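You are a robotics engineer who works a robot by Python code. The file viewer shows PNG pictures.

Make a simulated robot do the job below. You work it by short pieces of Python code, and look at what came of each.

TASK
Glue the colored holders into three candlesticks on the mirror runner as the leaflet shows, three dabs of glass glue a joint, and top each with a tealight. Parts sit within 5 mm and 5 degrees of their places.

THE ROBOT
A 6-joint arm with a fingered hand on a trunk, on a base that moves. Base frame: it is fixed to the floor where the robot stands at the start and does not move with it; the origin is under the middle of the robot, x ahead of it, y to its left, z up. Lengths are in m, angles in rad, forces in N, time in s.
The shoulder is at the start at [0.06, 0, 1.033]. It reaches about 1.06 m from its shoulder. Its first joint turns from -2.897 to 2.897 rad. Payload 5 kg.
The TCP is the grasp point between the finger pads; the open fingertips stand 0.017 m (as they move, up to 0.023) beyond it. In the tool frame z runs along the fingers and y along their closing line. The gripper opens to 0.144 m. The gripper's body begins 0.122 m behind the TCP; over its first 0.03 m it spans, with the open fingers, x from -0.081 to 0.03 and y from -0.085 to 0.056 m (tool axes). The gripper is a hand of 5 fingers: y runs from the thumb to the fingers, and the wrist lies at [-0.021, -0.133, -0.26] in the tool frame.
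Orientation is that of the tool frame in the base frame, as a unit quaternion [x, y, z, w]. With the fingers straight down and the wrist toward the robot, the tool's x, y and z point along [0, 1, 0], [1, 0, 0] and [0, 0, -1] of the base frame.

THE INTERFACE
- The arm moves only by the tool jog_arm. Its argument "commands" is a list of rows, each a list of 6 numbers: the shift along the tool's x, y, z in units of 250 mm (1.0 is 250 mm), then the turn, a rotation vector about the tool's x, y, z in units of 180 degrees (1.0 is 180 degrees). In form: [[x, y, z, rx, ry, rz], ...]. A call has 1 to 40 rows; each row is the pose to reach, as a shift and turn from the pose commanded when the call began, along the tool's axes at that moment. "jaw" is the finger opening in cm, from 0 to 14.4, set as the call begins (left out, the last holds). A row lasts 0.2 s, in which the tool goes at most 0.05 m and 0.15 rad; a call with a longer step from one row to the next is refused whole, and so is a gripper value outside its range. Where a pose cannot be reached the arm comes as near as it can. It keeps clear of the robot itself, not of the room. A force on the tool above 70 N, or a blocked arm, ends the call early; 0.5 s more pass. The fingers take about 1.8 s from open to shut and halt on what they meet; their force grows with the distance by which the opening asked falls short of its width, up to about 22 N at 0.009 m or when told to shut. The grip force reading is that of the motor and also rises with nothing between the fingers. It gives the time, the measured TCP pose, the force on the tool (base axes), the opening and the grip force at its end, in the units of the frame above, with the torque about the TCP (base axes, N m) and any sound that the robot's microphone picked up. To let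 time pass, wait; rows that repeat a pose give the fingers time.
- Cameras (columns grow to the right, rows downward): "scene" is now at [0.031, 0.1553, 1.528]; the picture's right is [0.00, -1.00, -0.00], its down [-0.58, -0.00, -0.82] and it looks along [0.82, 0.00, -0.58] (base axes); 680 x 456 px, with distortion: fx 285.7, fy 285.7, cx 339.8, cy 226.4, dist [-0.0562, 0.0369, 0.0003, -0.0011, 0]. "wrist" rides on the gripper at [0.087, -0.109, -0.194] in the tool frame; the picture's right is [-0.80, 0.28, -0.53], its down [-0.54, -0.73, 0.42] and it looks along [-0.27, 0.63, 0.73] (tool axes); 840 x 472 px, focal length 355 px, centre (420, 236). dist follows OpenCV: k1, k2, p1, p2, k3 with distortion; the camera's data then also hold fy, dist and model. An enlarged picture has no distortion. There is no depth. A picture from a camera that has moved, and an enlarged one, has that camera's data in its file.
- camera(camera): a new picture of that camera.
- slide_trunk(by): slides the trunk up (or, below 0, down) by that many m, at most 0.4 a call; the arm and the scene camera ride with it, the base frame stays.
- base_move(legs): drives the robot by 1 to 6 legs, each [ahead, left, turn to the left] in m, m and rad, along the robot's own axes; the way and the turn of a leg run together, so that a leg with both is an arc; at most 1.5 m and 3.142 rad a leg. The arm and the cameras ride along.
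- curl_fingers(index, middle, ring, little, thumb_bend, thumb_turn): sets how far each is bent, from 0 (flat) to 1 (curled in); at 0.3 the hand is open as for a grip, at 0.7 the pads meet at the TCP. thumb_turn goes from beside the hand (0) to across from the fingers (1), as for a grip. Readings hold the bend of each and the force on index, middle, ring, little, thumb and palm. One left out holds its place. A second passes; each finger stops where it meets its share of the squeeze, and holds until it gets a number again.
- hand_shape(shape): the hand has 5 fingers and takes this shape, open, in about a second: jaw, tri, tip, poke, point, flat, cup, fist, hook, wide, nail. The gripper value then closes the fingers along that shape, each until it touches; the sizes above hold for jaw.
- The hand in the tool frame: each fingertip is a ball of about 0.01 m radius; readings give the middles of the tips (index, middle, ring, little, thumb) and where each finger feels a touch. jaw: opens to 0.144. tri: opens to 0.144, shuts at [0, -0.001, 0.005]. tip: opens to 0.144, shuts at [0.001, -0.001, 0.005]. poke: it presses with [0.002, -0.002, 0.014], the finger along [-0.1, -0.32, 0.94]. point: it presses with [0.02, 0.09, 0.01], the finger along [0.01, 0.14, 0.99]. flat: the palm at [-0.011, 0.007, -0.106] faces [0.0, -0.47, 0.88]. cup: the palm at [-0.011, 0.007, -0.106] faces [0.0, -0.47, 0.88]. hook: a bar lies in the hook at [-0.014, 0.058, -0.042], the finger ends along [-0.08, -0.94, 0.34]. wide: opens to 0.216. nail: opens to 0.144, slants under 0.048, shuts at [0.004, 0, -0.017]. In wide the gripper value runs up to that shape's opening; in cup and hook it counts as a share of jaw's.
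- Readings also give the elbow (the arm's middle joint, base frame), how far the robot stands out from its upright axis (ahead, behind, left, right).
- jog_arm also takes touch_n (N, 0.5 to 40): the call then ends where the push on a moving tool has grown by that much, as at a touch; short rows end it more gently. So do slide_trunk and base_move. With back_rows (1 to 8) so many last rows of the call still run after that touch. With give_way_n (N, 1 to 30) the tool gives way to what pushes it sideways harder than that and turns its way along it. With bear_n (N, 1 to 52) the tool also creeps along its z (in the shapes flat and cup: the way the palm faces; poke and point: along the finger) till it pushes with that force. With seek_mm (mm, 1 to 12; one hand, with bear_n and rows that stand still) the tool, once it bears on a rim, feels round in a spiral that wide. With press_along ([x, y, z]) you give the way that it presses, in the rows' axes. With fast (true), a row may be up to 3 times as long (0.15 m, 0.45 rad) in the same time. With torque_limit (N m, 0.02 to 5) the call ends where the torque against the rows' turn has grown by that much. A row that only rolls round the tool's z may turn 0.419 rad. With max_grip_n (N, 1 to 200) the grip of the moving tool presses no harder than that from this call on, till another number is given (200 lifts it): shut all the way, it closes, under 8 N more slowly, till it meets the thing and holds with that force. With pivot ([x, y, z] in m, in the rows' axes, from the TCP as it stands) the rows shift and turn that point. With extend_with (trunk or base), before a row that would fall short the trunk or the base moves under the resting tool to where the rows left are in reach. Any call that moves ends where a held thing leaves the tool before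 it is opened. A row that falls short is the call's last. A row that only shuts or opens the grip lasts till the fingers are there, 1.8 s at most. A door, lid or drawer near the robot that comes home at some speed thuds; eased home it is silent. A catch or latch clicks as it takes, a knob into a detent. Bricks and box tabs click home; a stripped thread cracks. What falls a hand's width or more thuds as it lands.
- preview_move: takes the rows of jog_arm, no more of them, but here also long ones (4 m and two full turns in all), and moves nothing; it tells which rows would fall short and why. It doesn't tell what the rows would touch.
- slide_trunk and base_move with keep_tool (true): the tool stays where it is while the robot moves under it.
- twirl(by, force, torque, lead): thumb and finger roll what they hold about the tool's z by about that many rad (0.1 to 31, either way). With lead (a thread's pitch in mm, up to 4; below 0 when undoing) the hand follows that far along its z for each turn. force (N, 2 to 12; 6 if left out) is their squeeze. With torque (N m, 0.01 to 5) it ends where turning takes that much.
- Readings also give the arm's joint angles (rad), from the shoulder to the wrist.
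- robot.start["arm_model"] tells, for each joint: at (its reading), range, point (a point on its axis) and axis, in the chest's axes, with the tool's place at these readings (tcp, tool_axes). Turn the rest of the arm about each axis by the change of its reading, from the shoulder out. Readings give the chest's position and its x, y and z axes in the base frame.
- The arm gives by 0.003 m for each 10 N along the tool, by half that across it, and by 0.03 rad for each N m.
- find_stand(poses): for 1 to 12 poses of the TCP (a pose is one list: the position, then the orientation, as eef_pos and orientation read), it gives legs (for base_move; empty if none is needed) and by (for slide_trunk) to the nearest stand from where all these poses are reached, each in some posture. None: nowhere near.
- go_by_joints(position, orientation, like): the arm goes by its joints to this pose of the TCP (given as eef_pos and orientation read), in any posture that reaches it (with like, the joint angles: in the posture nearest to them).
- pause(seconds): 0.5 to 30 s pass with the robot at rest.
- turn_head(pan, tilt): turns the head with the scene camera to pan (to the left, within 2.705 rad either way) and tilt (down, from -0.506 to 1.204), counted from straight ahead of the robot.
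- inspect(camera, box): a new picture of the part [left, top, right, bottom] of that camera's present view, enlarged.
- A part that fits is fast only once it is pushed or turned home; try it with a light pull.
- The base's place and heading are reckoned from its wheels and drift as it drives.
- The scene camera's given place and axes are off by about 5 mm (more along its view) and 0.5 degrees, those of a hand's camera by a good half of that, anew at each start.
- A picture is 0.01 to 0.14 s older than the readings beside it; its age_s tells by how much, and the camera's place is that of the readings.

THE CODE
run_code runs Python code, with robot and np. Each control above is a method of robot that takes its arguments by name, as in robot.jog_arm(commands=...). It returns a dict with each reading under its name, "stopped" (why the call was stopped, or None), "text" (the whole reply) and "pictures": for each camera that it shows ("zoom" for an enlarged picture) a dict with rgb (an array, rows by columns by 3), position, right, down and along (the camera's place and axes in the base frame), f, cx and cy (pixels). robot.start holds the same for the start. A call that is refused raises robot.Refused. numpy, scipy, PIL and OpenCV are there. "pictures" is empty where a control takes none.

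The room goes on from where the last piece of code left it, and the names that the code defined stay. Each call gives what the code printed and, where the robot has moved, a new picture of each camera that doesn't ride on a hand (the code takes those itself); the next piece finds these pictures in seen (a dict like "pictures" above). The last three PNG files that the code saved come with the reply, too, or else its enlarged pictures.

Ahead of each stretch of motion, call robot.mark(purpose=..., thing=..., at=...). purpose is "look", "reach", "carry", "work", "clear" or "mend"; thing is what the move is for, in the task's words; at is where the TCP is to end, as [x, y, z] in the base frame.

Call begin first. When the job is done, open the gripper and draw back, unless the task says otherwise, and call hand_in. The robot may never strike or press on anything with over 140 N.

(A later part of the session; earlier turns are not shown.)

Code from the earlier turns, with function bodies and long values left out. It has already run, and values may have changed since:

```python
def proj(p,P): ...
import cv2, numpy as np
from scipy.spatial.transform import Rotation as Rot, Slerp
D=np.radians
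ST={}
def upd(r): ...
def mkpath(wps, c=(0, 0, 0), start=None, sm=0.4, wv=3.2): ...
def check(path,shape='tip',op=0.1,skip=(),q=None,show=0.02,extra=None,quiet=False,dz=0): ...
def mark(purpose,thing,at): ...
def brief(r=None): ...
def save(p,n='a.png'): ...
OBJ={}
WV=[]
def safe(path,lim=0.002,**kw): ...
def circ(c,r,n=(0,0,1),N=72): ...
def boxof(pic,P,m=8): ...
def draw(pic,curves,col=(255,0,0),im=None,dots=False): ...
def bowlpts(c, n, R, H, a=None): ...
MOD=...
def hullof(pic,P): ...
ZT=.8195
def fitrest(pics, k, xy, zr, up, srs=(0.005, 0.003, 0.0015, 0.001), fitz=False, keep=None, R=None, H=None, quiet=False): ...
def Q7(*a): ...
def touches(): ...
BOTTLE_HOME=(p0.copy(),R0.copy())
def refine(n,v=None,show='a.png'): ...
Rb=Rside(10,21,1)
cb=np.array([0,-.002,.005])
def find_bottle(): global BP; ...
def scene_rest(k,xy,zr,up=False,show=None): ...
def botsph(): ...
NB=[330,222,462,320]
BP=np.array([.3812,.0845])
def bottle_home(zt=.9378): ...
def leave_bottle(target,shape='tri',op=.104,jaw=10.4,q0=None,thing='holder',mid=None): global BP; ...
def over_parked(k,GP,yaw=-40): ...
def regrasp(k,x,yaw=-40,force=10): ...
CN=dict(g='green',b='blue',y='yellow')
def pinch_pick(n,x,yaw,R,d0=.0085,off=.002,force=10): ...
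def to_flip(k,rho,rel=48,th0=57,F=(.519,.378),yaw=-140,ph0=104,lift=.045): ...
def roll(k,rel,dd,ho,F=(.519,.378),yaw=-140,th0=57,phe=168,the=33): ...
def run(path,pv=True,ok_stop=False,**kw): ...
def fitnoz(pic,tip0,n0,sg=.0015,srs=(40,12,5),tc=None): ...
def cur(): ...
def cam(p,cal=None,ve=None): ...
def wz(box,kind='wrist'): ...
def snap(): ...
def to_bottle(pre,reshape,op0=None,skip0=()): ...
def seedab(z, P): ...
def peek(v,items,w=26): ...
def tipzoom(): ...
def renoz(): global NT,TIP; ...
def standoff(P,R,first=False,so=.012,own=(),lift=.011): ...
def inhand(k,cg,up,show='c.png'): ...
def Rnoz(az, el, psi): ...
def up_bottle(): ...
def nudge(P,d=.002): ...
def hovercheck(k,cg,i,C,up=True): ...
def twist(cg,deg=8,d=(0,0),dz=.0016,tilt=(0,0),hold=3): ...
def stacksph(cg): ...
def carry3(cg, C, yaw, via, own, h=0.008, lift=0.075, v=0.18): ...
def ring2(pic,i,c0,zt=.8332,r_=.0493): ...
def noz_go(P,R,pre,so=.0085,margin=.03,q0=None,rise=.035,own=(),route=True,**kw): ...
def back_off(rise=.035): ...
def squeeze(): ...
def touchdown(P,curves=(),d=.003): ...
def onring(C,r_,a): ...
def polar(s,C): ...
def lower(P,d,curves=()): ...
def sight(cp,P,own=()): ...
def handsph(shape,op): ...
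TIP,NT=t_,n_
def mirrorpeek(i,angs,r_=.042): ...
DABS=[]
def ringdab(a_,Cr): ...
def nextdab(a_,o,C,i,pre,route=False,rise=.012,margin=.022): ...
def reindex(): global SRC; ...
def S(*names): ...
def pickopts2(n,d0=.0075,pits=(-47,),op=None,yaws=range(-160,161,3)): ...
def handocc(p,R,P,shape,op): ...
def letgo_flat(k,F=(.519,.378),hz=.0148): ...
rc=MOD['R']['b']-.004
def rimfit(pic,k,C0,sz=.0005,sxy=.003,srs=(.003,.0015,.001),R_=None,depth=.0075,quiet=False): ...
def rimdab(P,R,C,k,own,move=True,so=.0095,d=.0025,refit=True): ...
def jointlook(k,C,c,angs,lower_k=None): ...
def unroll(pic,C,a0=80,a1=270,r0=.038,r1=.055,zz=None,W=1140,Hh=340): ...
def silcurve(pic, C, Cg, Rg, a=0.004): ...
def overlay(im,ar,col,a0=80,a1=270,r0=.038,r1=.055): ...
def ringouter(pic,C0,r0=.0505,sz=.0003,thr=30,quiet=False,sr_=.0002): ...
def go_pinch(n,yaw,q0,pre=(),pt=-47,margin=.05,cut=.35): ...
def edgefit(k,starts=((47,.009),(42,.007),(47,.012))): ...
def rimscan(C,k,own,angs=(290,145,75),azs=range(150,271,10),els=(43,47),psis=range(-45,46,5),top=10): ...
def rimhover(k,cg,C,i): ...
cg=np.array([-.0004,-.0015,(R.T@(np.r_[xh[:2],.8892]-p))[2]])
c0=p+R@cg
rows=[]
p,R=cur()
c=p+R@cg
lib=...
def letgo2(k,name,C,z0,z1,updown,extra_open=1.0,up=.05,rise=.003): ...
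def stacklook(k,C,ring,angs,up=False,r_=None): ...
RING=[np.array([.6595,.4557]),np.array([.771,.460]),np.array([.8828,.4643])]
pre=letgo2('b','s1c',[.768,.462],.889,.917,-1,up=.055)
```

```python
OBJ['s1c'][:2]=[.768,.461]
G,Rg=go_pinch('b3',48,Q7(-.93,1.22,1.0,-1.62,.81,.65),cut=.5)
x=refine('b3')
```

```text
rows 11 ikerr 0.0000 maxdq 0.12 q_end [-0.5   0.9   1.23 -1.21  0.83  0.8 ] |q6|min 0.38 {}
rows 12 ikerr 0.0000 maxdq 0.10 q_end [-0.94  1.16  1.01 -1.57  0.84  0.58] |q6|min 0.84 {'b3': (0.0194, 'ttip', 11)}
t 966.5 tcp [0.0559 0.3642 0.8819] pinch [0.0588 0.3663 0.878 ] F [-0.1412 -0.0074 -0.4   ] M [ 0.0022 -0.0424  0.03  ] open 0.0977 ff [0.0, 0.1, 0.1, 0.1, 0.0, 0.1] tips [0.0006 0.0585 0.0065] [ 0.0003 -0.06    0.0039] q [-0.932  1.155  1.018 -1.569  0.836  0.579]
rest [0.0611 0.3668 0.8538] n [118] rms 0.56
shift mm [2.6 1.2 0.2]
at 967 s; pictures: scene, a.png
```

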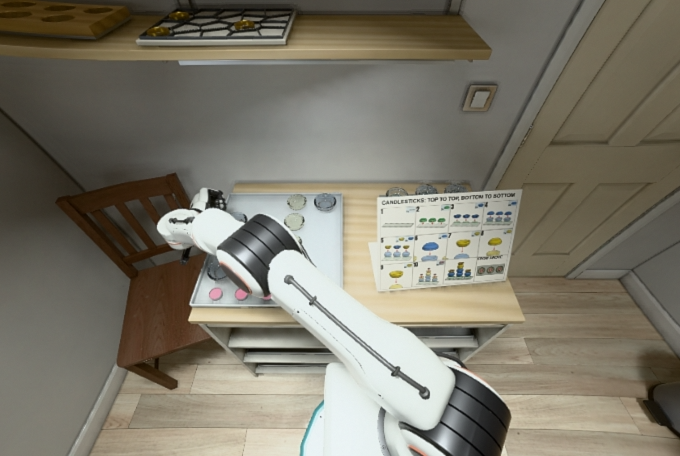

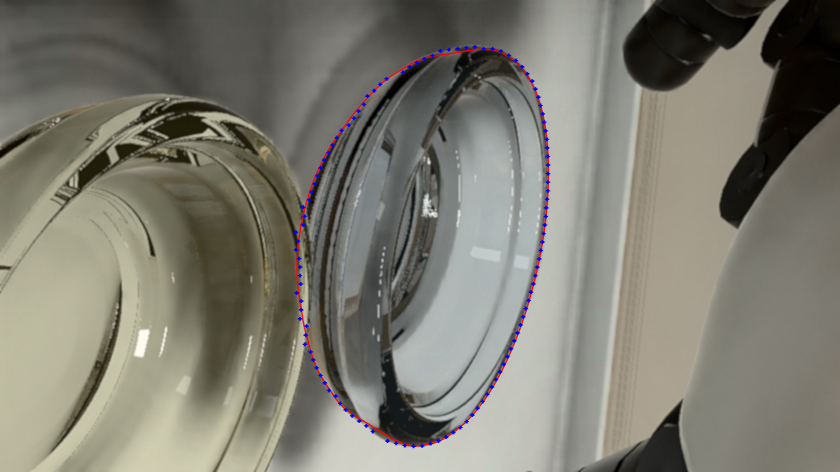

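```python
k='b';G=pinch_pick('b3',x-[.0005,.0005,-.0002],48,Rg,d0=.0072)
tc=touches();span=tc[0][1]-tc[-1][1];print('span',span)
if span>.083:
    del OBJ['b3'];to_flip(k,MOD['R'][k]-.002);brief();E_=edgefit(k,((46,.009),(46,.007),(46,.011)))
```

```text
rows 5 ikerr 0.0000 maxdq 0.03 q_end [-0.93  1.21  1.   -1.61  0.82  0.65] |q6|min 0.82 {}
t 969.9 tcp [0.056  0.3623 0.85  ] pinch [0.0593 0.364  0.8461] F [-0.6466  0.1786 -0.1   ] M [ 0.0438 -0.026   0.04  ] open 0.0789 ff [9.4, 0.0, 0.0, 0.0, 9.5, 0.1] tips [0.0004 0.0491 0.0063] [ 0.0004 -0.0518  0.0041] q [-0.932  1.208  1.012 -1.63   0.815  0.668]
  > mean force: [0.01, -0.14, 0.12]
  > touch: [[-0.0001, 0.0412, 0.0061], -, -, -, [0.0003, -0.0436, 0.0045]]
aimed [0.0592 0.3648 0.8468]
span 0.0848
rows 27 ikerr 0.0000 maxdq 0.11 q_end [-0.45  1.23  0.97 -1.53  1.99  2.81] |q6|min 0.84 {}
rows 32 ikerr 0.0000 maxdq 0.11 q_end [-0.45  1.32  0.91 -1.58  2.    2.91] |q6|min 0.82 {}
t 977.0 tcp [0.5534 0.4027 0.8764] pinch [0.5555 0.4064 0.8732] F [-0.1486  0.1338 -1.5   ] M [-0.0282 -0.0015 -0.03  ] open 0.0783 ff [9.3, 0.0, 0.1, 0.0, 9.5, 0.0] tips [0.0004 0.0491 0.0063] [-0.0014 -0.052   0.0039] q [-0.454  1.326  0.902 -1.595  2.019  2.896]
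  > touch: [[-0.0009, 0.041, 0.0063], -, -, -, [0.0003, -0.044, 0.0043]]
held: off pinch mm [-0.9759 -0.2812  1.0464] rel 45.8 side 1.3 rim centre [0.5485 0.4022 0.8697] mouth [-0.7331 -0.6416 -0.2255] n 74 rms 0.44
   depth 0.0090 hinge 0.0014
held: off pinch mm [-2.0729 -1.253   2.0682] rel 44.4 side -1.4 rim centre [0.5496 0.4044 0.8689] mouth [-0.767  -0.6093 -0.2011] n 67 rms 0.64
   depth 0.0070 hinge 0.0029
held: off pinch mm [ 0.4375 -0.2343  2.5811] rel 45.9 side 1.2 rim centre [0.5486 0.4023 0.8696] mouth [-0.7342 -0.64   -0.2267] n 73 rms 0.49
   depth 0.0089 hinge 0.0015
at 977 s; pictures: scene, a.png
```

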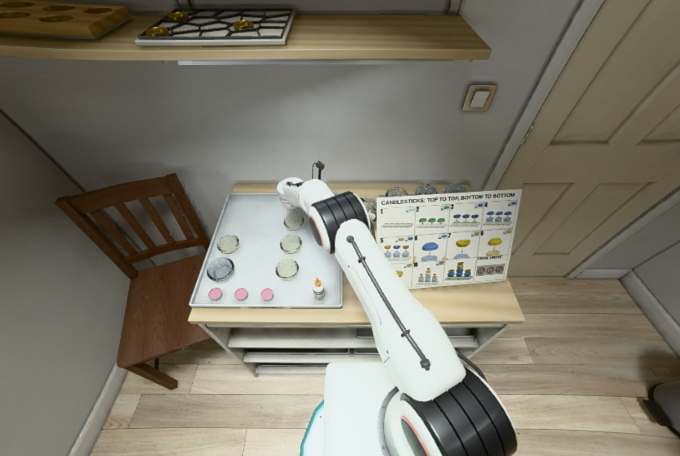

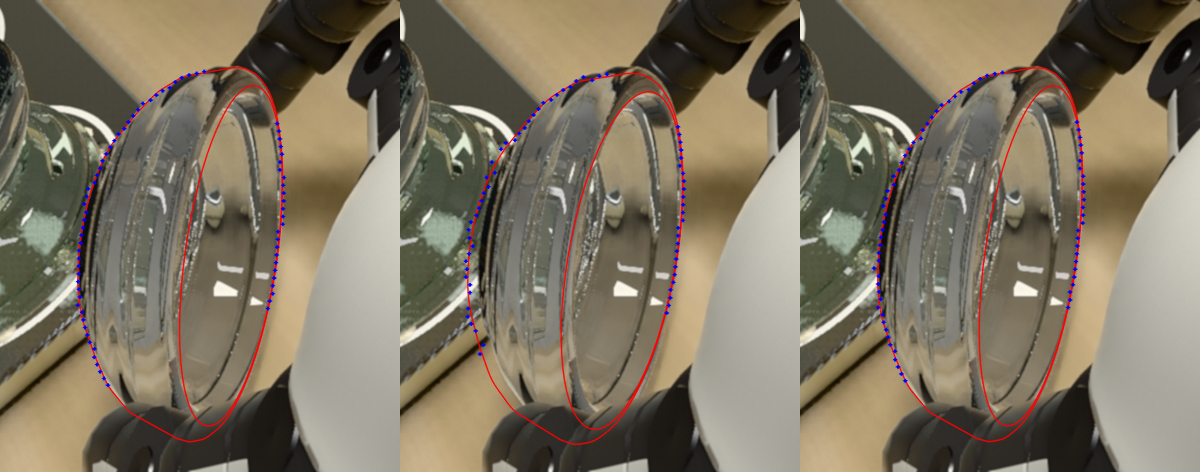

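```python
cw,nw=roll(k,*E_[0]);print(cw,nw)
if nw[2]<-.93 and min(ST['r']['finger forces'][0],ST['r']['finger forces'][4])>5 and ST['r']['opening']>.073:
    up=letgo_flat(k)
    v=snap();z=wz([330,230,480,400]);x,im=fitrest([z],k,(.516,.377),ZT,False,srs=(.004,.002,.001),H=.027);save(im[0],'b.png')
```

```text
rows 10 ikerr 0.0000 maxdq 0.08 q_end [-0.42  1.24  0.94 -1.23  1.9   2.65] |q6|min 1.90 {'table': (0.0059, 'itip', 9)}
t 980.4 tcp [0.5187 0.3761 0.8398] pinch [0.5197 0.3791 0.8352] F [-0.0669 -0.0743 -0.8   ] M [ 0.0149 -0.0134 -0.03  ] open 0.0716 ff [9.4, 0.0, 0.0, 0.0, 9.4, 0.0] tips [-0.0001  0.0454  0.0057] [-0.0003 -0.0487  0.005 ] q [-0.417  1.232  0.946 -1.223  1.894  2.655]
  > touch: [[0.0005, 0.0416, 0.0062], -, -, -, [-0.0002, -0.0434, 0.0049]]
held: off pinch mm [ 0.987  -0.0589 -0.0049] rel 131.8 side 0.3 rim centre [0.5177 0.3789 0.8275] mouth [-0.2054 -0.1724 -0.9634] n 48 rms 0.40
[0.5177 0.3789 0.8275] [-0.2054 -0.1724 -0.9634]
at 980 s; pictures: scene, a.png
```

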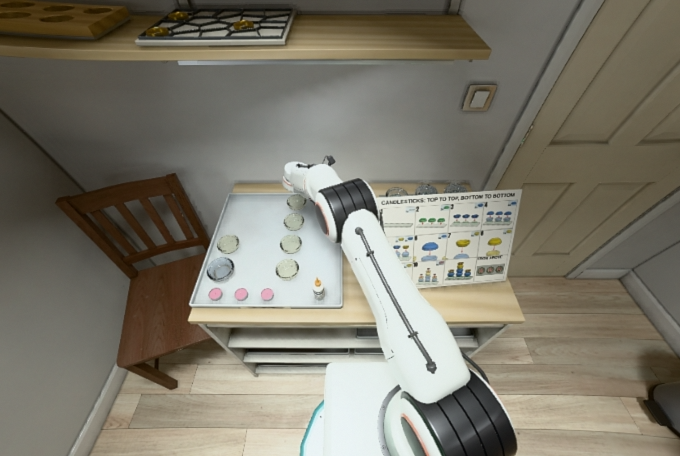

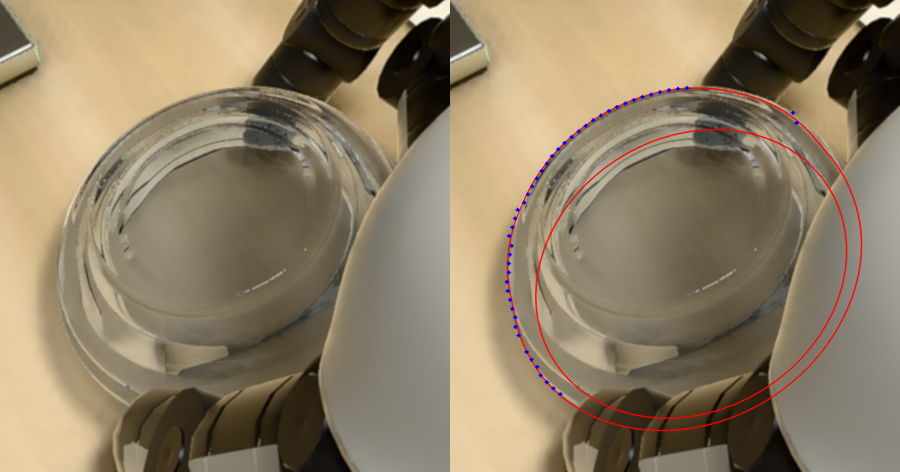

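```python
up=letgo_flat(k,hz=.0142)
v=snap();z=wz([330,230,480,400]);x,im=fitrest([z],k,(.518,.379),ZT,False,srs=(.004,.002,.001),H=.027);save(im[0],'c.png')
OBJ['gp']=[x[0],x[1],MOD['R'][k],ZT,ZT+.028,-1]
to_bottle([up],True);brief()
GP=scene_rest(k,x,ZT,show='b.png');print(GP)
xb,im=find_bottle();save(im,'a.png')
```

```text
t 983.0 tcp [0.5168 0.3751 0.8381] pinch [0.5184 0.3773 0.8335] F [ 0.468  -0.8252  0.1   ] M [-0.0074  0.0067  0.01  ] open 0.1013 ff [0.0, 0.0, 0.0, 0.0, 0.0, 0.0] tips [-0.0002  0.0589  0.0055] [-0.0003 -0.0602  0.0052] q [-0.419  1.234  0.948 -1.22   1.89   2.658]
  > mean force: [-0.22, -0.02, -0.15]
rest [0.5169 0.3781 0.8195] n [61] rms 0.68
rows 28 ikerr 0.0000 maxdq 0.11 q_end [-0.89  0.58  1.66 -0.91  1.43  0.  ] |q6|min 1.43 {'gp': (0.0162, 'ttip', 0)}
rows 27 ikerr 0.0000 maxdq 0.11 q_end [-1.39  0.86  2.09 -1.37  1.68 -2.45] |q6|min 1.43 {}
t 996.4 tcp [0.3738 0.0258 0.905 ] pinch [0.3742 0.0329 0.9082] F [ 0.1638  0.9291 -1.1   ] M [ 0.0446 -0.0402  0.    ] open 0.0649 ff [0.1, 0.0, 0.0, 0.1, 0.0, 0.1] tips [0.0116 0.0423 0.0056] [-0.0005 -0.044   0.0052] q [-1.386  0.852  2.101 -1.37   1.669 -2.449]
rest [0.5181 0.3769 0.8195] n [119] rms 0.61
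[0.5181 0.3769 0.8195]
bottle [0.3813 0.087  0.9377] shift mm [-0.1  1.8] 80
at 996 s; pictures: scene, c.png, b.png, a.png
```

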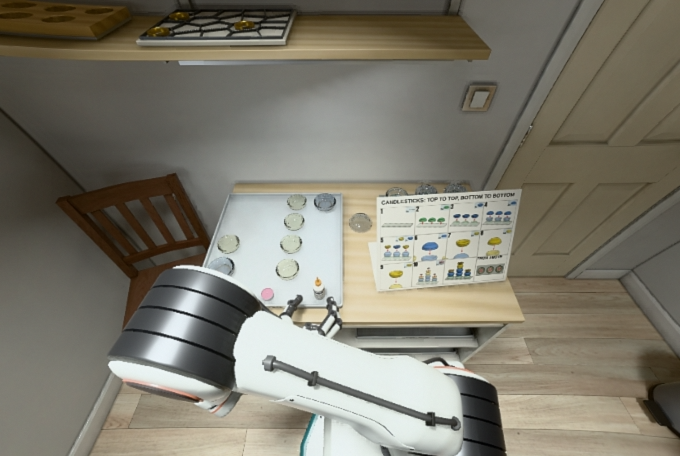

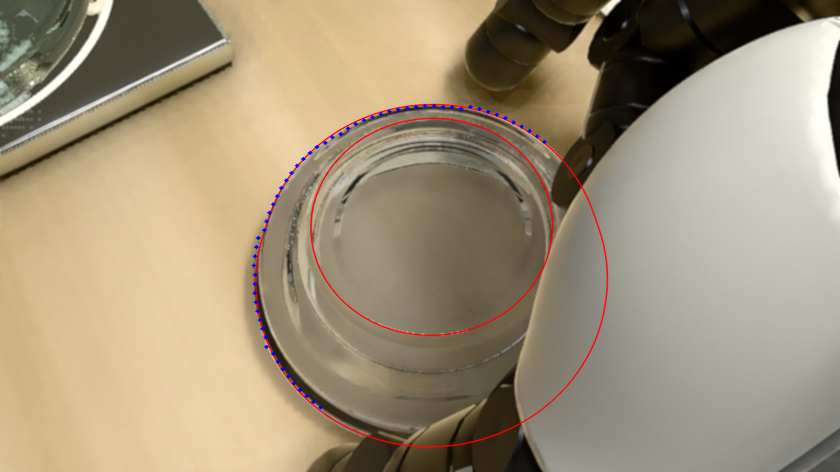

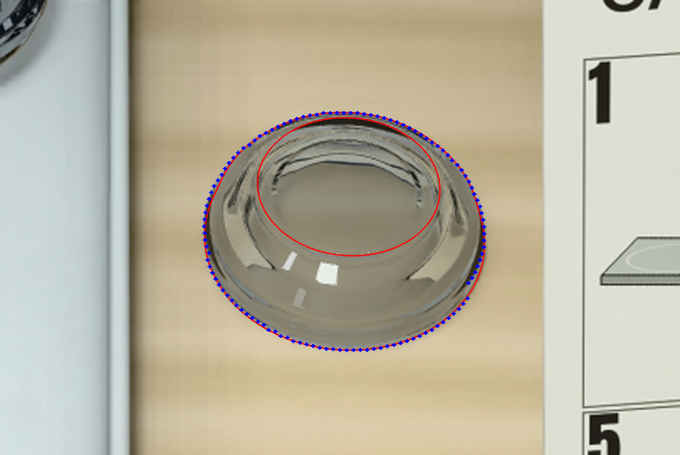

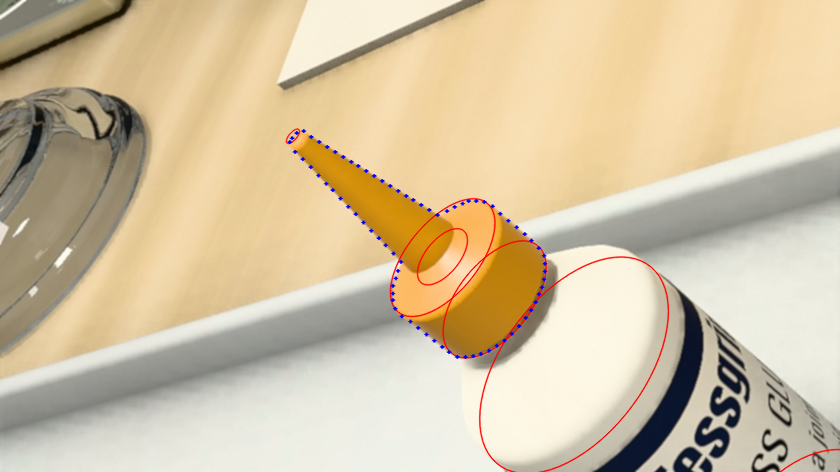

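```python
lib='''
def grip_bottle(xb):
    global TIP,NT,BOTTLE_HOME,BP
    Gb=np.r_[xb[:2],xb[2]-.0705]
    pa=mkpath([(Gb-Rb[:,2]*.02+[0,0,.002],Rb,.08),(Gb,Rb,.05)],cb,sm=.3);safe(pa,shape='tri',op=.066,skip=('glue',),quiet=True)
    run(pa,pv=False);snap();p,R=cur();e=Gb-(p+R@cb);print('off in tool mm',(R.T@e*1000).round(1))
    e=R@(R.T@e*[0,1,1]) if np.linalg.norm((R.T@e)[1:])>.0013 else e*0
    r=run([(p+e,R)]*3,pv=False,jaw=0,max_grip_n=4);brief()
    if r['finger forces'][4]<3.3: upd(robot.pause(seconds=.5));brief()
    p,R=cur();BOTTLE_HOME=(p,R);t0=R.T@(xb-p);n0=R.T@np.array([0,0,1.]);tc=touches();t0[1]=(np.mean([t[1] for t in tc[:-1]])+tc[-1][1])/2
    TIP,NT,im=fitnoz(wz(NB),t0,n0,sg=.001);OBJ.pop('glue',None);return im
'''
open('/workdir/lib68.py','w').write(lib);exec(lib);print(cb)
im=grip_bottle(xb);save(im,'a.png')
Cb=np.array([.6595,.4565,.8895]);res=rimscan(Cb,'b',('s0b',),angs=(298,140,95),top=14)
```

```text
[ 0.    -0.002  0.005]
off in tool mm [-0.2  1.4  0.5]
t 999.2 tcp [0.3825 0.0828 0.8694] pinch [0.3817 0.0908 0.8731] F [-0.2377  0.4832 -0.2   ] M [-0.0201 -0.0223  0.    ] open 0.0378 ff [0.0, 0.1, 0.0, 0.1, 0.0, 0.0] tips [0.0125 0.0276 0.006 ] [ 0.0001 -0.0318  0.0058] q [-1.248  0.962  2.028 -1.489  1.625 -2.419]
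  > mean force: [-0.01, 0.05, -0.01]
t 999.7 tcp [0.3825 0.0826 0.8696] pinch [0.3808 0.0899 0.8734] F [-0.3568  0.0522  0.7   ] M [ 0.0357 -0.0052  0.02  ] open 0.0241 ff [0.9, 1.1, 0.0, 0.1, 1.7, 0.1] tips [0.012  0.0219 0.0055] [ 0.0001 -0.0276  0.0046] q [-1.248  0.962  2.03  -1.489  1.627 -2.421]
  > mean force: [0.06, -0.27, 0.09]
  > touch: [[0.0104, 0.0132, 0.0045], [-0.0123, 0.0136, 0.0063], -, -, [0.0005, -0.018, 0.0051]]
nozzle tip [ 0.0658 -0.0014 -0.0218] e 21.1 side 0.3 n 80 rms 0.33 world [0.3812 0.086  0.9392]
   ((0.0172, 150, 47, -45, 8, 191, [-0.2, 1.1, 1.3, -1.9, 1.6, 0.6]), 0.032)
   ((0.0145, 150, 43, -45, 11, 191, [-0.2, 1.0, 1.3, -1.9, 1.6, 0.7]), 0.033)
   ((0.0141, 160, 47, -45, 8, 201, [-0.2, 1.0, 1.5, -2.0, 1.5, 0.8]), 0.032)
   ((0.0124, 160, 47, -40, 10, 196, [-0.2, 1.0, 1.4, -1.9, 1.5, 0.6]), 0.033)
   ((0.0122, 150, 43, -40, 14, 187, [-0.2, 1.1, 1.2, -1.8, 1.6, 0.6]), 0.033)
   ((0.0111, 220, 47, 5, 19, 215, [-0.2, 0.9, 1.4, -1.9, 1.1, 0.2]), 0.034)
   ((0.0109, 170, 47, -40, 10, 206, [-0.2, 0.9, 1.6, -2.1, 1.3, 0.8]), 0.032)
   ((0.0109, 160, 47, -35, 12, 192, [-0.2, 1.0, 1.3, -1.9, 1.5, 0.5]), 0.033)
   ((0.0107, 160, 43, -45, 11, 201, [-0.2, 0.9, 1.5, -2.0, 1.4, 0.8]), 0.033)
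   ((0.009, 170, 47, -35, 12, 202, [-0.2, 1.0, 1.5, -2.0, 1.4, 0.7]), 0.033)
   ((0.009, 160, 43, -40, 14, 197, [-0.2, 1.0, 1.4, -1.9, 1.4, 0.7]), 0.033)
   ((0.0089, 220, 43, 0, 23, 219, [-0.2, 0.9, 1.5, -1.8, 0.9, 0.2]), 0.035)
   ((0.0088, 220, 47, 10, 19, 210, [-0.2, 1.0, 1.3, -1.8, 1.2, 0.0]), 0.034)
   ((0.0085, 210, 47, -5, 19, 214, [-0.2, 0.9, 1.5, -1.9, 1.1, 0.3]), 0.034)
at 1000 s; pictures: scene, a.png
```

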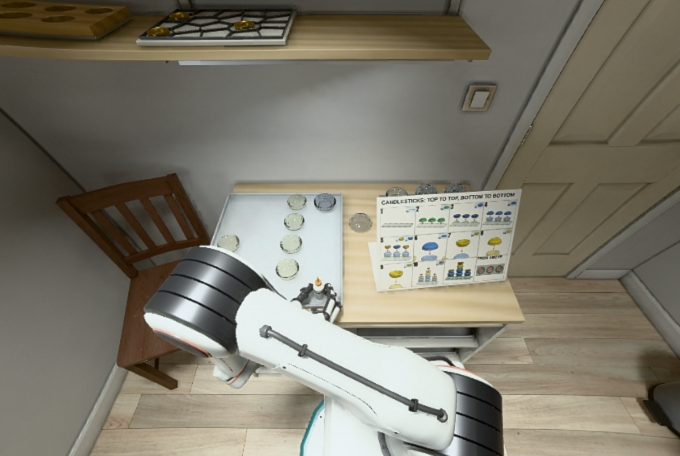

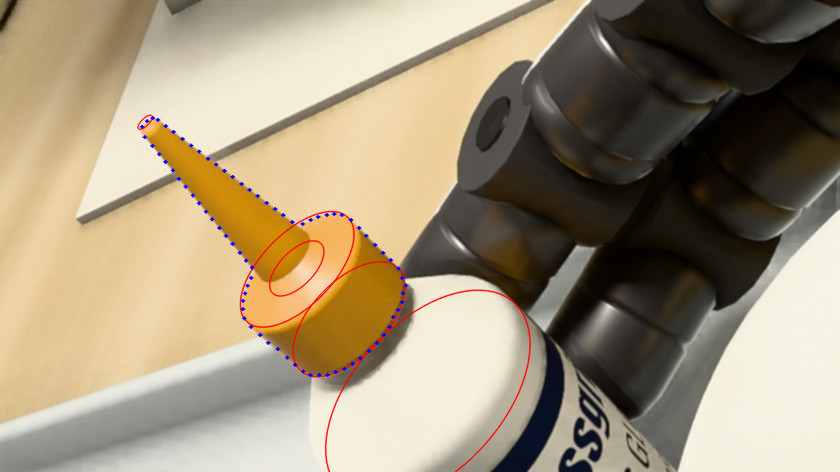

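```python
upd(robot.jog_arm(commands=[[0]*6]*2,jaw=0,max_grip_n=4));brief();assert ST['r']['finger forces'][4]>3.3
renoz();BOTTLE_HOME=cur()
R=Rnoz(217,47,4);ANG=(303,147,100);Ps=[onring(Cb,rc,a) for a in ANG]
for P in Ps: check([(P-R@TIP,R)],'tri',.03,extra=botsph()[1:],skip=('s0b',),q=Q7(-.2,.9,1.4,-1.9,1,.3),show=.02)
mark('carry','glass glue bottle',Ps[0]-R@(TIP+NT*.01))
noz_go(Ps[0],R,pre=up_bottle(),margin=.04,rise=.05,own=('s0b',),so=.0105);brief()
v=snap();renoz();z=wz(boxof(v,bowlpts(Cb,[0,0,1],MOD['R']['b'],.027),8))
xa,ia=rimfit(z,'b',Cb,sz=.01,sxy=.02);xc,ic=rimfit(z,'b',Cb,sz=.001,sxy=.0015,srs=(.002,.001,.0006));save(ic,'a.png');save(v['rgb'],'b.png')
xr,E=ringouter(v,np.r_[RING[0],.833],sz=.003)
```

```text
t 1000.4 tcp [0.3824 0.0828 0.8693] pinch [0.3818 0.0901 0.8732] F [-0.2898  0.1265  0.2   ] M [-0.0149  0.0134 -0.02  ] open 0.0258 ff [2.0, 3.2, 0.0, 0.0, 5.3, 0.0] tips [0.013  0.0224 0.006 ] [-0.0007 -0.0261  0.0043] q [-1.248  0.962  2.028 -1.489  1.625 -2.421]
  > mean force: [-0.2, -0.03, -0.11]
  > touch: [[0.0118, 0.0142, 0.0041], [-0.0121, 0.0149, 0.0054], -, -, [-0.0003, -0.0172, 0.0037]]
nozzle tip [ 0.0657 -0.001  -0.023 ] e 21.6 side -0.0 n 80 rms 0.26 world [0.3813 0.0849 0.9393]
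rows 1 ikerr 0.0000 maxdq 0.16 q_end [-0.19  0.96  1.4  -1.83  1.11  0.14] |q6|min 1.11 {'s1c': (0.0065, 'itip', 0)}
rows 1 ikerr 0.0000 maxdq 0.38 q_end [-0.25  1.14  1.06 -1.71  1.19 -0.08] |q6|min 1.19 {}
rows 1 ikerr 0.0000 maxdq 0.42 q_end [-0.21  1.18  0.99 -1.7   1.16 -0.12] |q6|min 1.16 {'wall': (0.0181, 'lPIP', 0)}
rows 31 ikerr 0.0000 maxdq 0.14 q_end [-0.18  0.96  1.39 -1.83  1.1   0.12] |q6|min 1.10 {'s1c': (0.0079, 'itip', 30)}
t 1008.0 tcp [0.7234 0.4575 0.9493] pinch [0.7279 0.4522 0.9439] F [-0.3715  0.3346  0.2   ] M [-0.0082  0.0208  0.01  ] open 0.0252 ff [2.2, 3.2, 0.0, 0.1, 5.3, 0.0] tips [0.0121 0.0214 0.0056] [ 0.0002 -0.027   0.0055] q [-0.182  0.946  1.412 -1.84   1.103  0.14 ]
  > touch: [[0.0108, 0.0137, 0.0043], [-0.012, 0.0138, 0.006], -, -, [-0.0001, -0.0178, 0.0039]]
nozzle tip [ 0.0653 -0.0014 -0.0241] e 22.2 side 0.3 n 80 rms 0.33 world [0.6871 0.427  0.8985]
rim [0.6539 0.4546 0.8924] shift [-5.6 -1.9  2.9] n 80 rms px 1.90
rim [0.6586 0.4583 0.8905] shift [-0.9  1.8  1. ] n 77 rms px 1.92
ring outer [0.66   0.4569 0.8332 0.0505] n 58 rms 0.29
at 1008 s; pictures: scene, a.png, b.png
```

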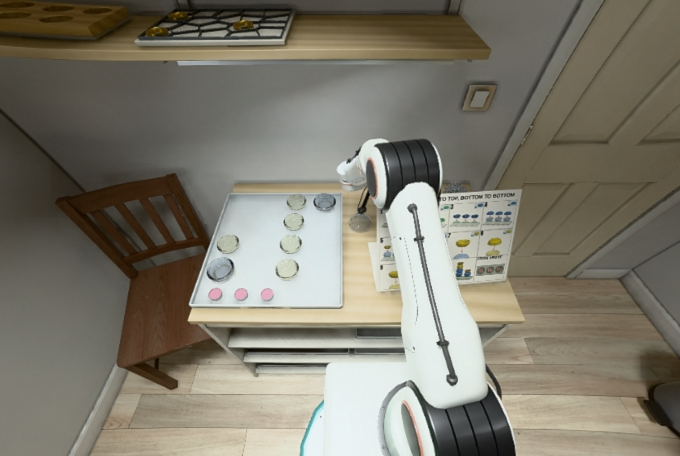

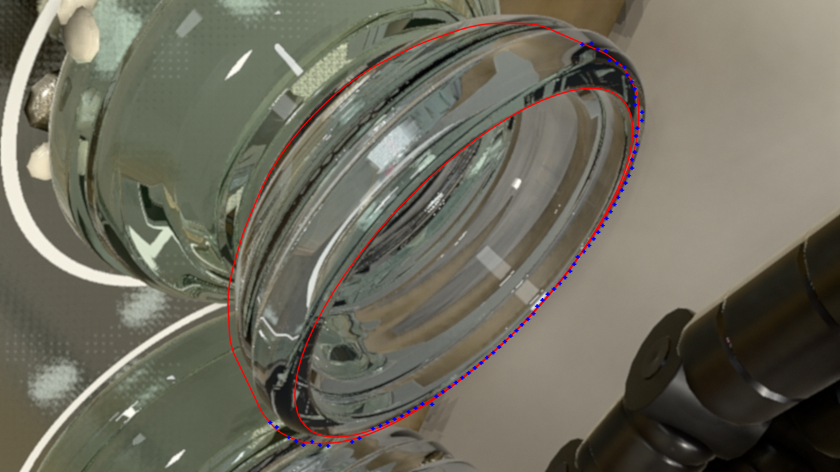

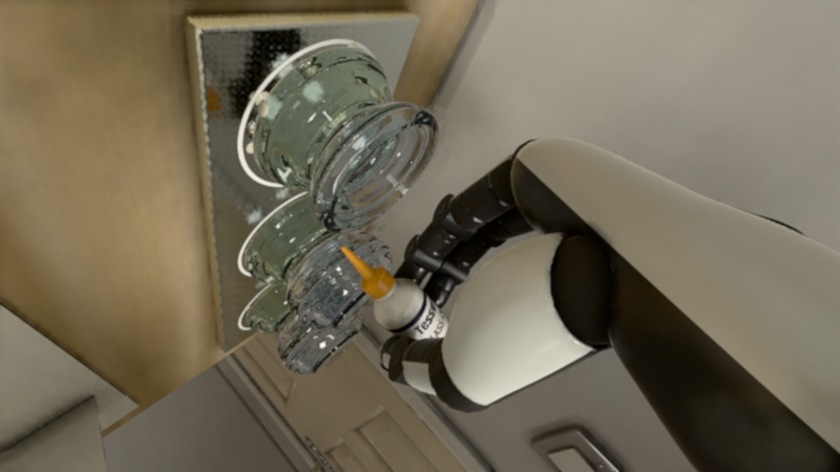

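```python
C1=np.array([.6574,.4596,.890]);ims=[]
for a_ in (303,125):
    uv=proj(cam(v),onring(C1,rc,a_))[0];zz=wz([uv[0]-30,uv[1]-24,uv[0]+30,uv[1]+24]);ims.append(draw(zz,[hullof(zz,bowlpts(C1,[0,0,1],MOD['R']['b'],.027)),circ(C1,rc)])[:,100:740])
save(np.hstack(ims),'a.png');save(draw(z,[hullof(z,bowlpts(C1,[0,0,1],MOD['R']['b'],.027)),circ(C1,rc)]),'b.png');print(cam(v)['position'])
```

```text
[0.5273 0.3212 0.9637]
at 1008 s; pictures: a.png, b.png
```

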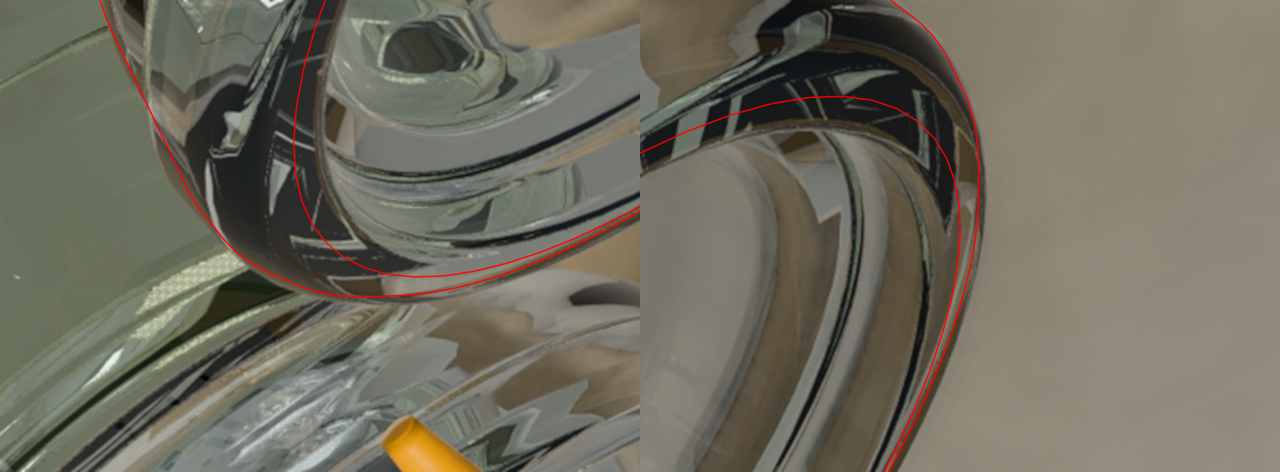

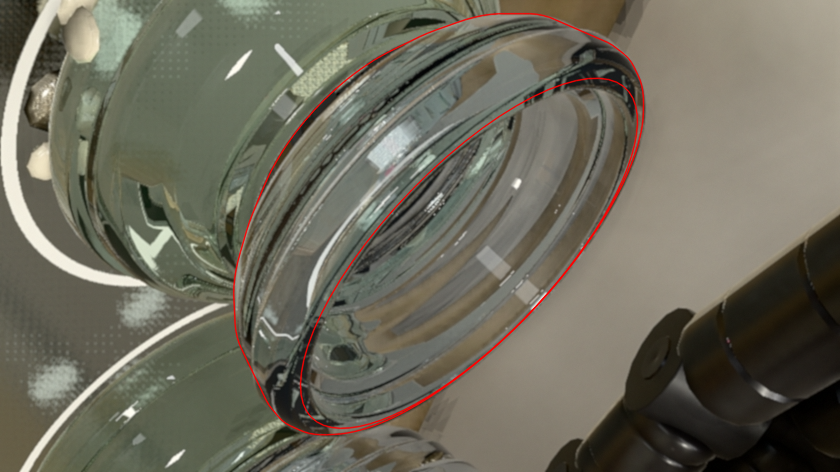

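```python
lib='''
def touchdown(P,curves=(),d=.003):
    p,R_=cur();n=R_@NT;tp=p+R_@TIP;e=P-n*d-tp;al=n*(e@n);lat=e-al;print('  off axis mm',(lat*1000).round(1))
    run([(p+lat+al*.35,R_),(p+lat+al*.8,R_),(p+e,R_),(p+e,R_),(p+e,R_)],pv=False);DABS.append(ST['r']['time'])
    z=tipzoom();p,R_=cur();print('t',DABS[-1],'tip-P',((p+R_@TIP-P)*1000).round(1),'F',ST['r'].get('mean force'));s=seedab(z,P)
    return draw(z,list(curves)+[P,np.array([p+R_@TIP,p+R_@(TIP+NT*.006)])]),s,z
'''
open('/workdir/lib69.py','w').write(lib);exec(lib)
Cb=np.array([.6576,.4598,.8897]);DABS.clear();mark('work','glass glue on blue holder',cur()[0])
im1,s,P=rimdab(onring(Cb,rc+.0003,ANG[0]),R,Cb,'b',('s0b',),move=False,d=.0024,refit=False);save(im1,'a.png')
```

```text
nozzle tip [ 0.0652 -0.     -0.0251] e 22.7 side 0.9 n 80 rms 0.37 world [0.686  0.4283 0.8982]
  off axis mm [-0.9  2.4 -0.6]
t 1009.7 tip-P [-0.1  1.1  1.4] F [-0.08, 0.18, -0.45]
  dab seen, area 4305 off mm [0.6 1.6 0. ]
  r 38.6 angle -55
at 1010 s; pictures: scene, a.png
```

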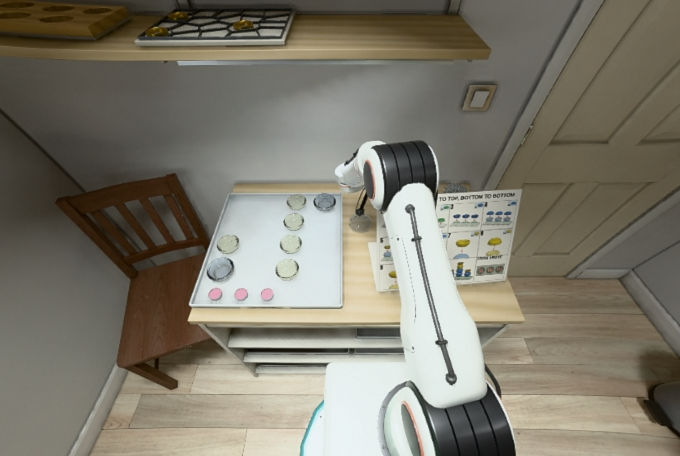

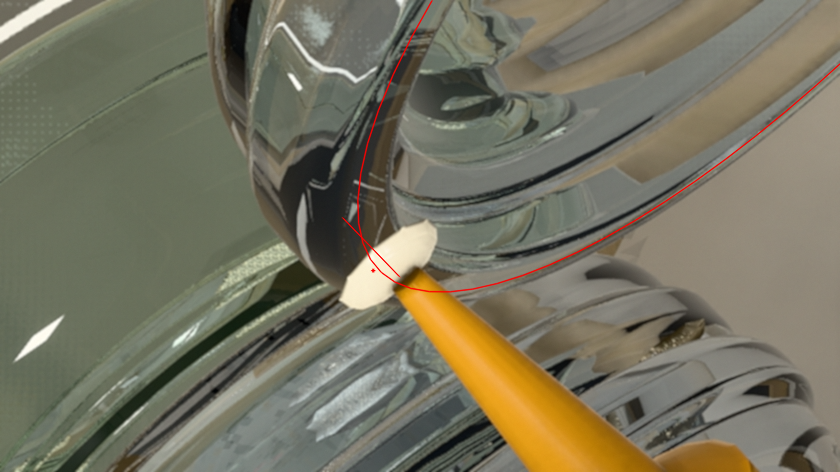

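```python
lib='''
def aimlook(P,C,k,show='a.png'):
    z=tipzoom();p,R_=cur();tp=p+R_@TIP;n=R_@NT;Rk=MOD['R'][k];uv=proj(cam(WV[-1] if 0 else snap()),(tp+P)/2)[0];z=wz([uv[0]-45,uv[1]-30,uv[0]+45,uv[1]+24])
    hit=tp+n*(P[2]-tp[2])/n[2];print('L %.1f'%(np.linalg.norm(hit-tp)*1000),end='');polar(hit,C)
    save(draw(z,[hullof(z,bowlpts(C,[0,0,1],Rk,.027)),circ(C,Rk-.004),P,np.array([tp,hit])]),show);return z
'''
open('/workdir/lib70.py','w').write(lib);exec(lib)
Cb[2]=.890;P=onring(Cb,rc+.0003,145);standoff(P,R,False,so=.0095,own=('s0b',));squeeze();z=aimlook(P,Cb,'b')
```

```text
nozzle tip [ 0.0653  0.0005 -0.0249] e 22.6 side 1.4 n 80 rms 0.31 world [0.6309 0.4872 0.8969]
L 9.4  r 39.8 angle 143
at 1012 s; pictures: scene, a.png
```

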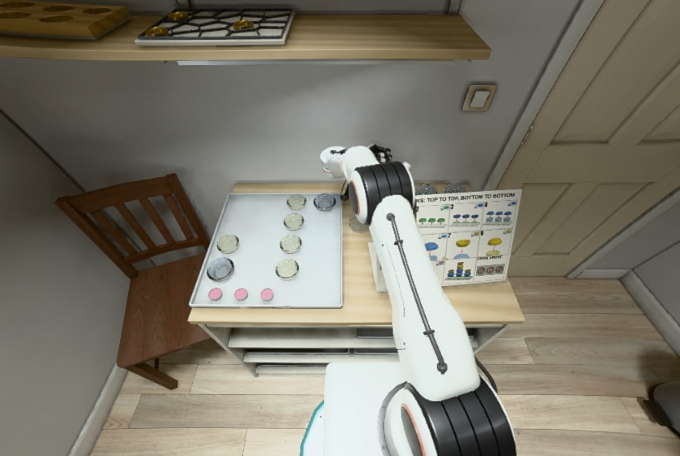

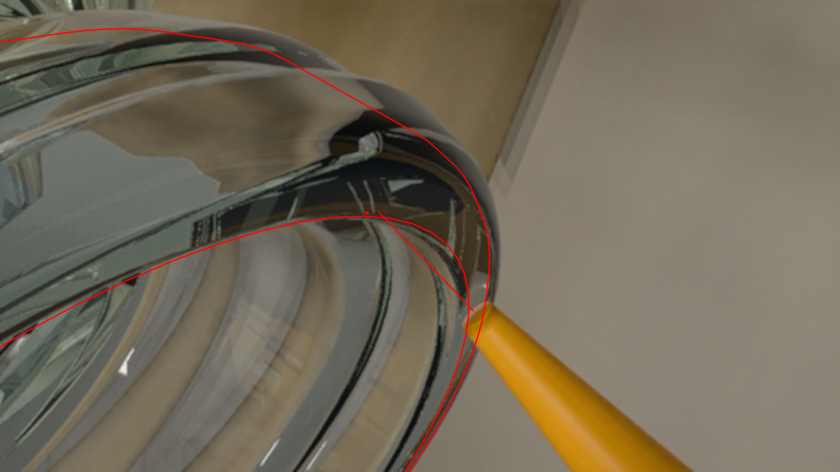

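```python
dl=np.array([-.0008,.0012,-.0006]);P=onring(Cb,rc+.0002,144)+dl
im,s,z=touchdown(P,[circ(Cb+dl,rc)],d=.0024);save(im,'b.png')
if s is not None:
    polar(s,Cb+dl);Cb2=Cb+dl*.7;P=onring(Cb2,rc+.0002,101);standoff(P,R,False,so=.0095,own=('s0b',),lift=.009);squeeze();z=aimlook(P,Cb2,'b')
```

```text
off axis mm [-0.5  0.9 -0.1]
t 1013.5 tip-P [0.7 0.2 0.5] F [-0.18, -0.02, -0.49]
  dab seen, area 4584 off mm [-1.9 -2.1  0. ]
  r 39.9 angle 148
nozzle tip [ 0.0645 -0.0005 -0.0257] e 23.5 side 0.4 n 80 rms 0.29 world [0.6545 0.503  0.8986]
L 12.6  r 38.6 angle 105
at 1016 s; pictures: scene, b.png, a.png
```

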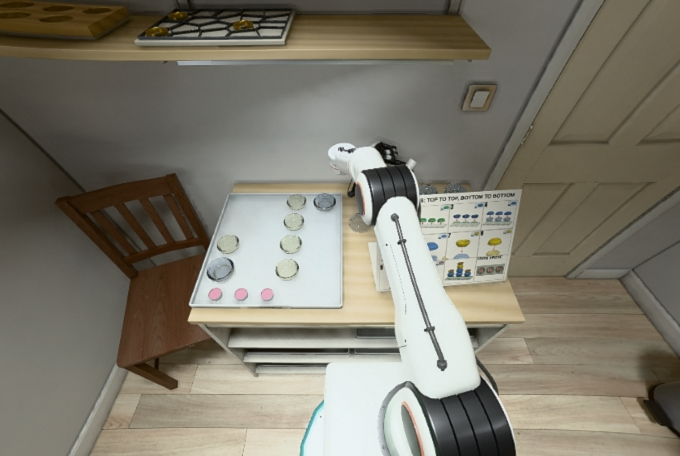

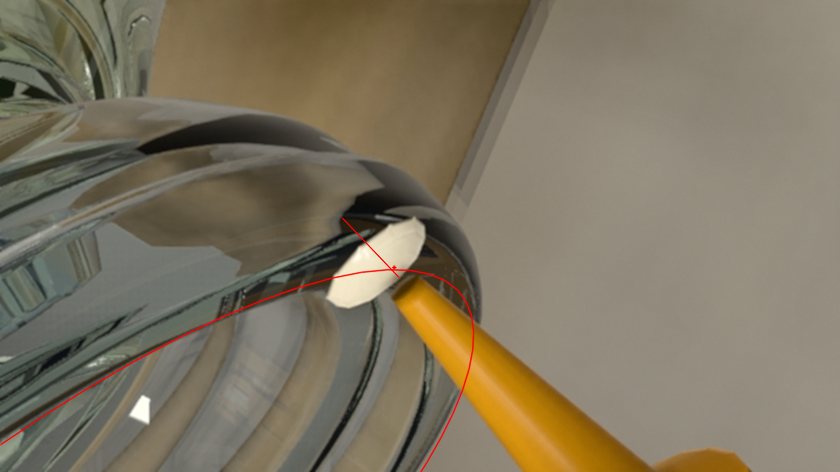

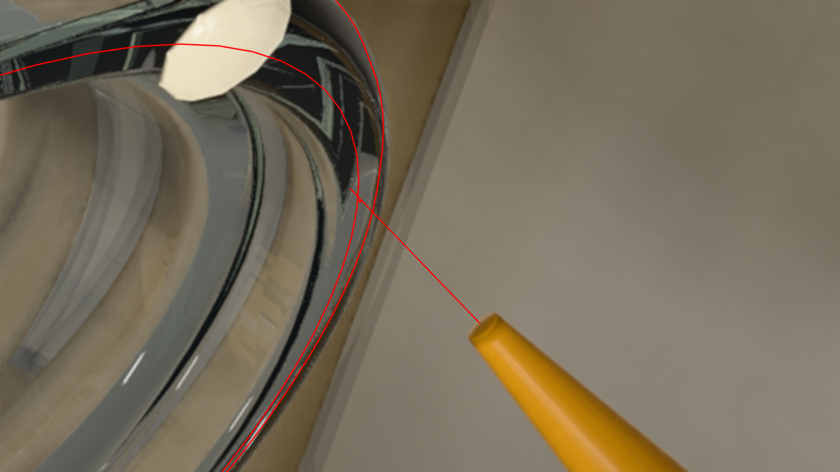

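```python
P=onring(Cb2,rc+.001,102)+[.0005,.0003,0]
im,s,z=touchdown(P,[circ(Cb2,rc)],d=.0022);save(im,'b.png')
if s is not None: polar(s,Cb2)
```

```text
off axis mm [ 0.7  1.5 -1.4]
t 1016.6 tip-P [2.1 0.6 1.7] F [0.0, -0.16, -0.39]
  dab seen, area 4502 off mm [2.1 0.9 0. ]
  r 41.0 angle 98
at 1017 s; pictures: scene, b.png
```

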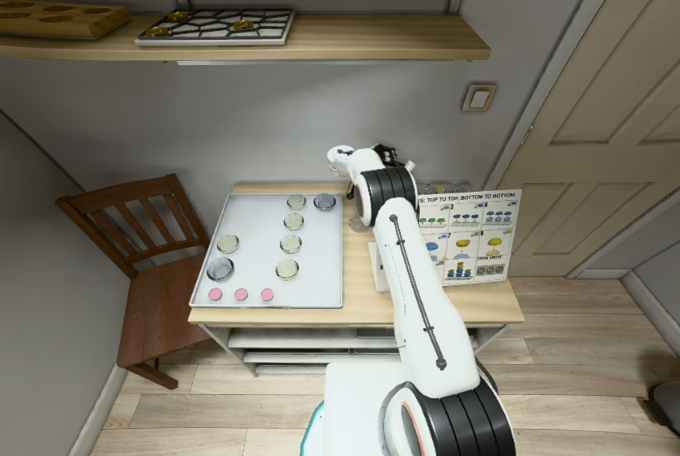

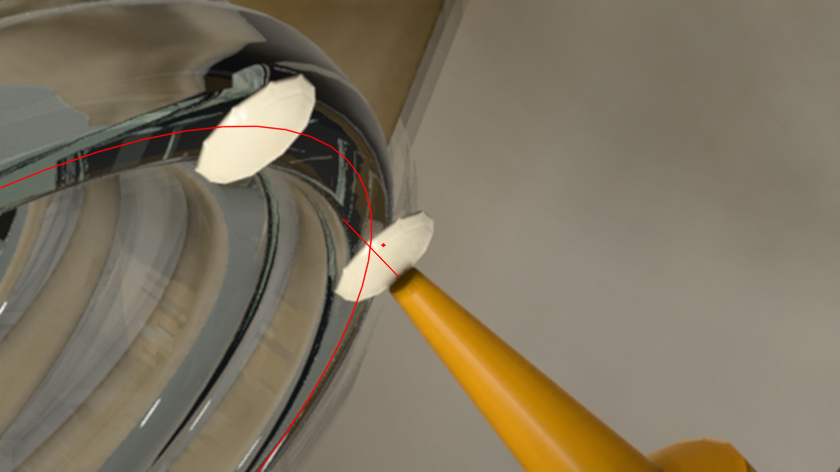

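```python
bottle_home()
leave_bottle(over_parked('b',GP+[.0015,.001,0]),op=.0976,jaw=9.8,thing='blue holder');brief()
v=snap();z=wz(boxof(v,bowlpts(np.r_[GP[:2],ZT],[0,0,-1],MOD['R']['b'],.027),10));x,im=fitrest([z],'b',GP[:2],ZT,False,srs=(.003,.0015,.001),H=.027);save(im[0],'a.png');print('since',ST['r']['time']-DABS[0])
assert np.linalg.norm(x[:2]-GP[:2])<.005
x[:2]+=[-.0004,-.0001]
cg=regrasp('b',x);snap();cg0=inhand('b',cg,False);cg=cg0+(cg0-cg)*.6;print(cg)
```

```text
stop: stopped in row 4: the force on the tool changed by as much a
bottle tip [0.3814 0.0857 0.939 ] t 1025.4
rows 49 ikerr 0.0000 maxdq 0.20 q_end [-0.27  0.69  1.75 -1.3   0.7   1.72] |q6|min 0.48 {}
t 1038.5 tcp [0.5184 0.3793 0.8731] pinch [0.5127 0.3828 0.8688] F [ 0.0148 -0.2825 -0.4   ] M [0.0134 0.0149 0.02  ] open 0.0969 ff [0.0, 0.1, 0.0, 0.0, 0.0, 0.0] tips [0.013  0.0589 0.0054] [ 0.0004 -0.0609  0.0032] q [-0.279  0.691  1.747 -1.304  0.698  1.726]
rest [0.5191 0.3772 0.8195] n [84] rms 0.61
since 28.799999999999955
t 1041.6 tcp [0.5198 0.3772 0.8379] pinch [0.5147 0.3809 0.8329] F [-0.9221 -1.3227  2.    ] M [-0.0676  0.0744  0.01  ] open 0.0783 ff [1.7, 1.4, 0.0, 0.0, 4.3, 0.1] tips [0.0128 0.05   0.0058] [-0.0003 -0.051   0.0042] q [-0.278  0.761  1.735 -1.358  0.672  1.813]
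  > mean force: [0.28, 0.02, 0.74]
  > touch: [[0.0114, 0.0419, 0.0093], [-0.0096, 0.0406, 0.0082], -, -, [0.0018, -0.046, 0.0115]]
cg model [ 0.0008 -0.0009  0.0184] seen [ 0.0004 -0.0006  0.0184] touch y -0.0018750000000000017
[ 0.0005 -0.0007  0.0184]
at 1042 s; pictures: scene, a.png, c.png
```

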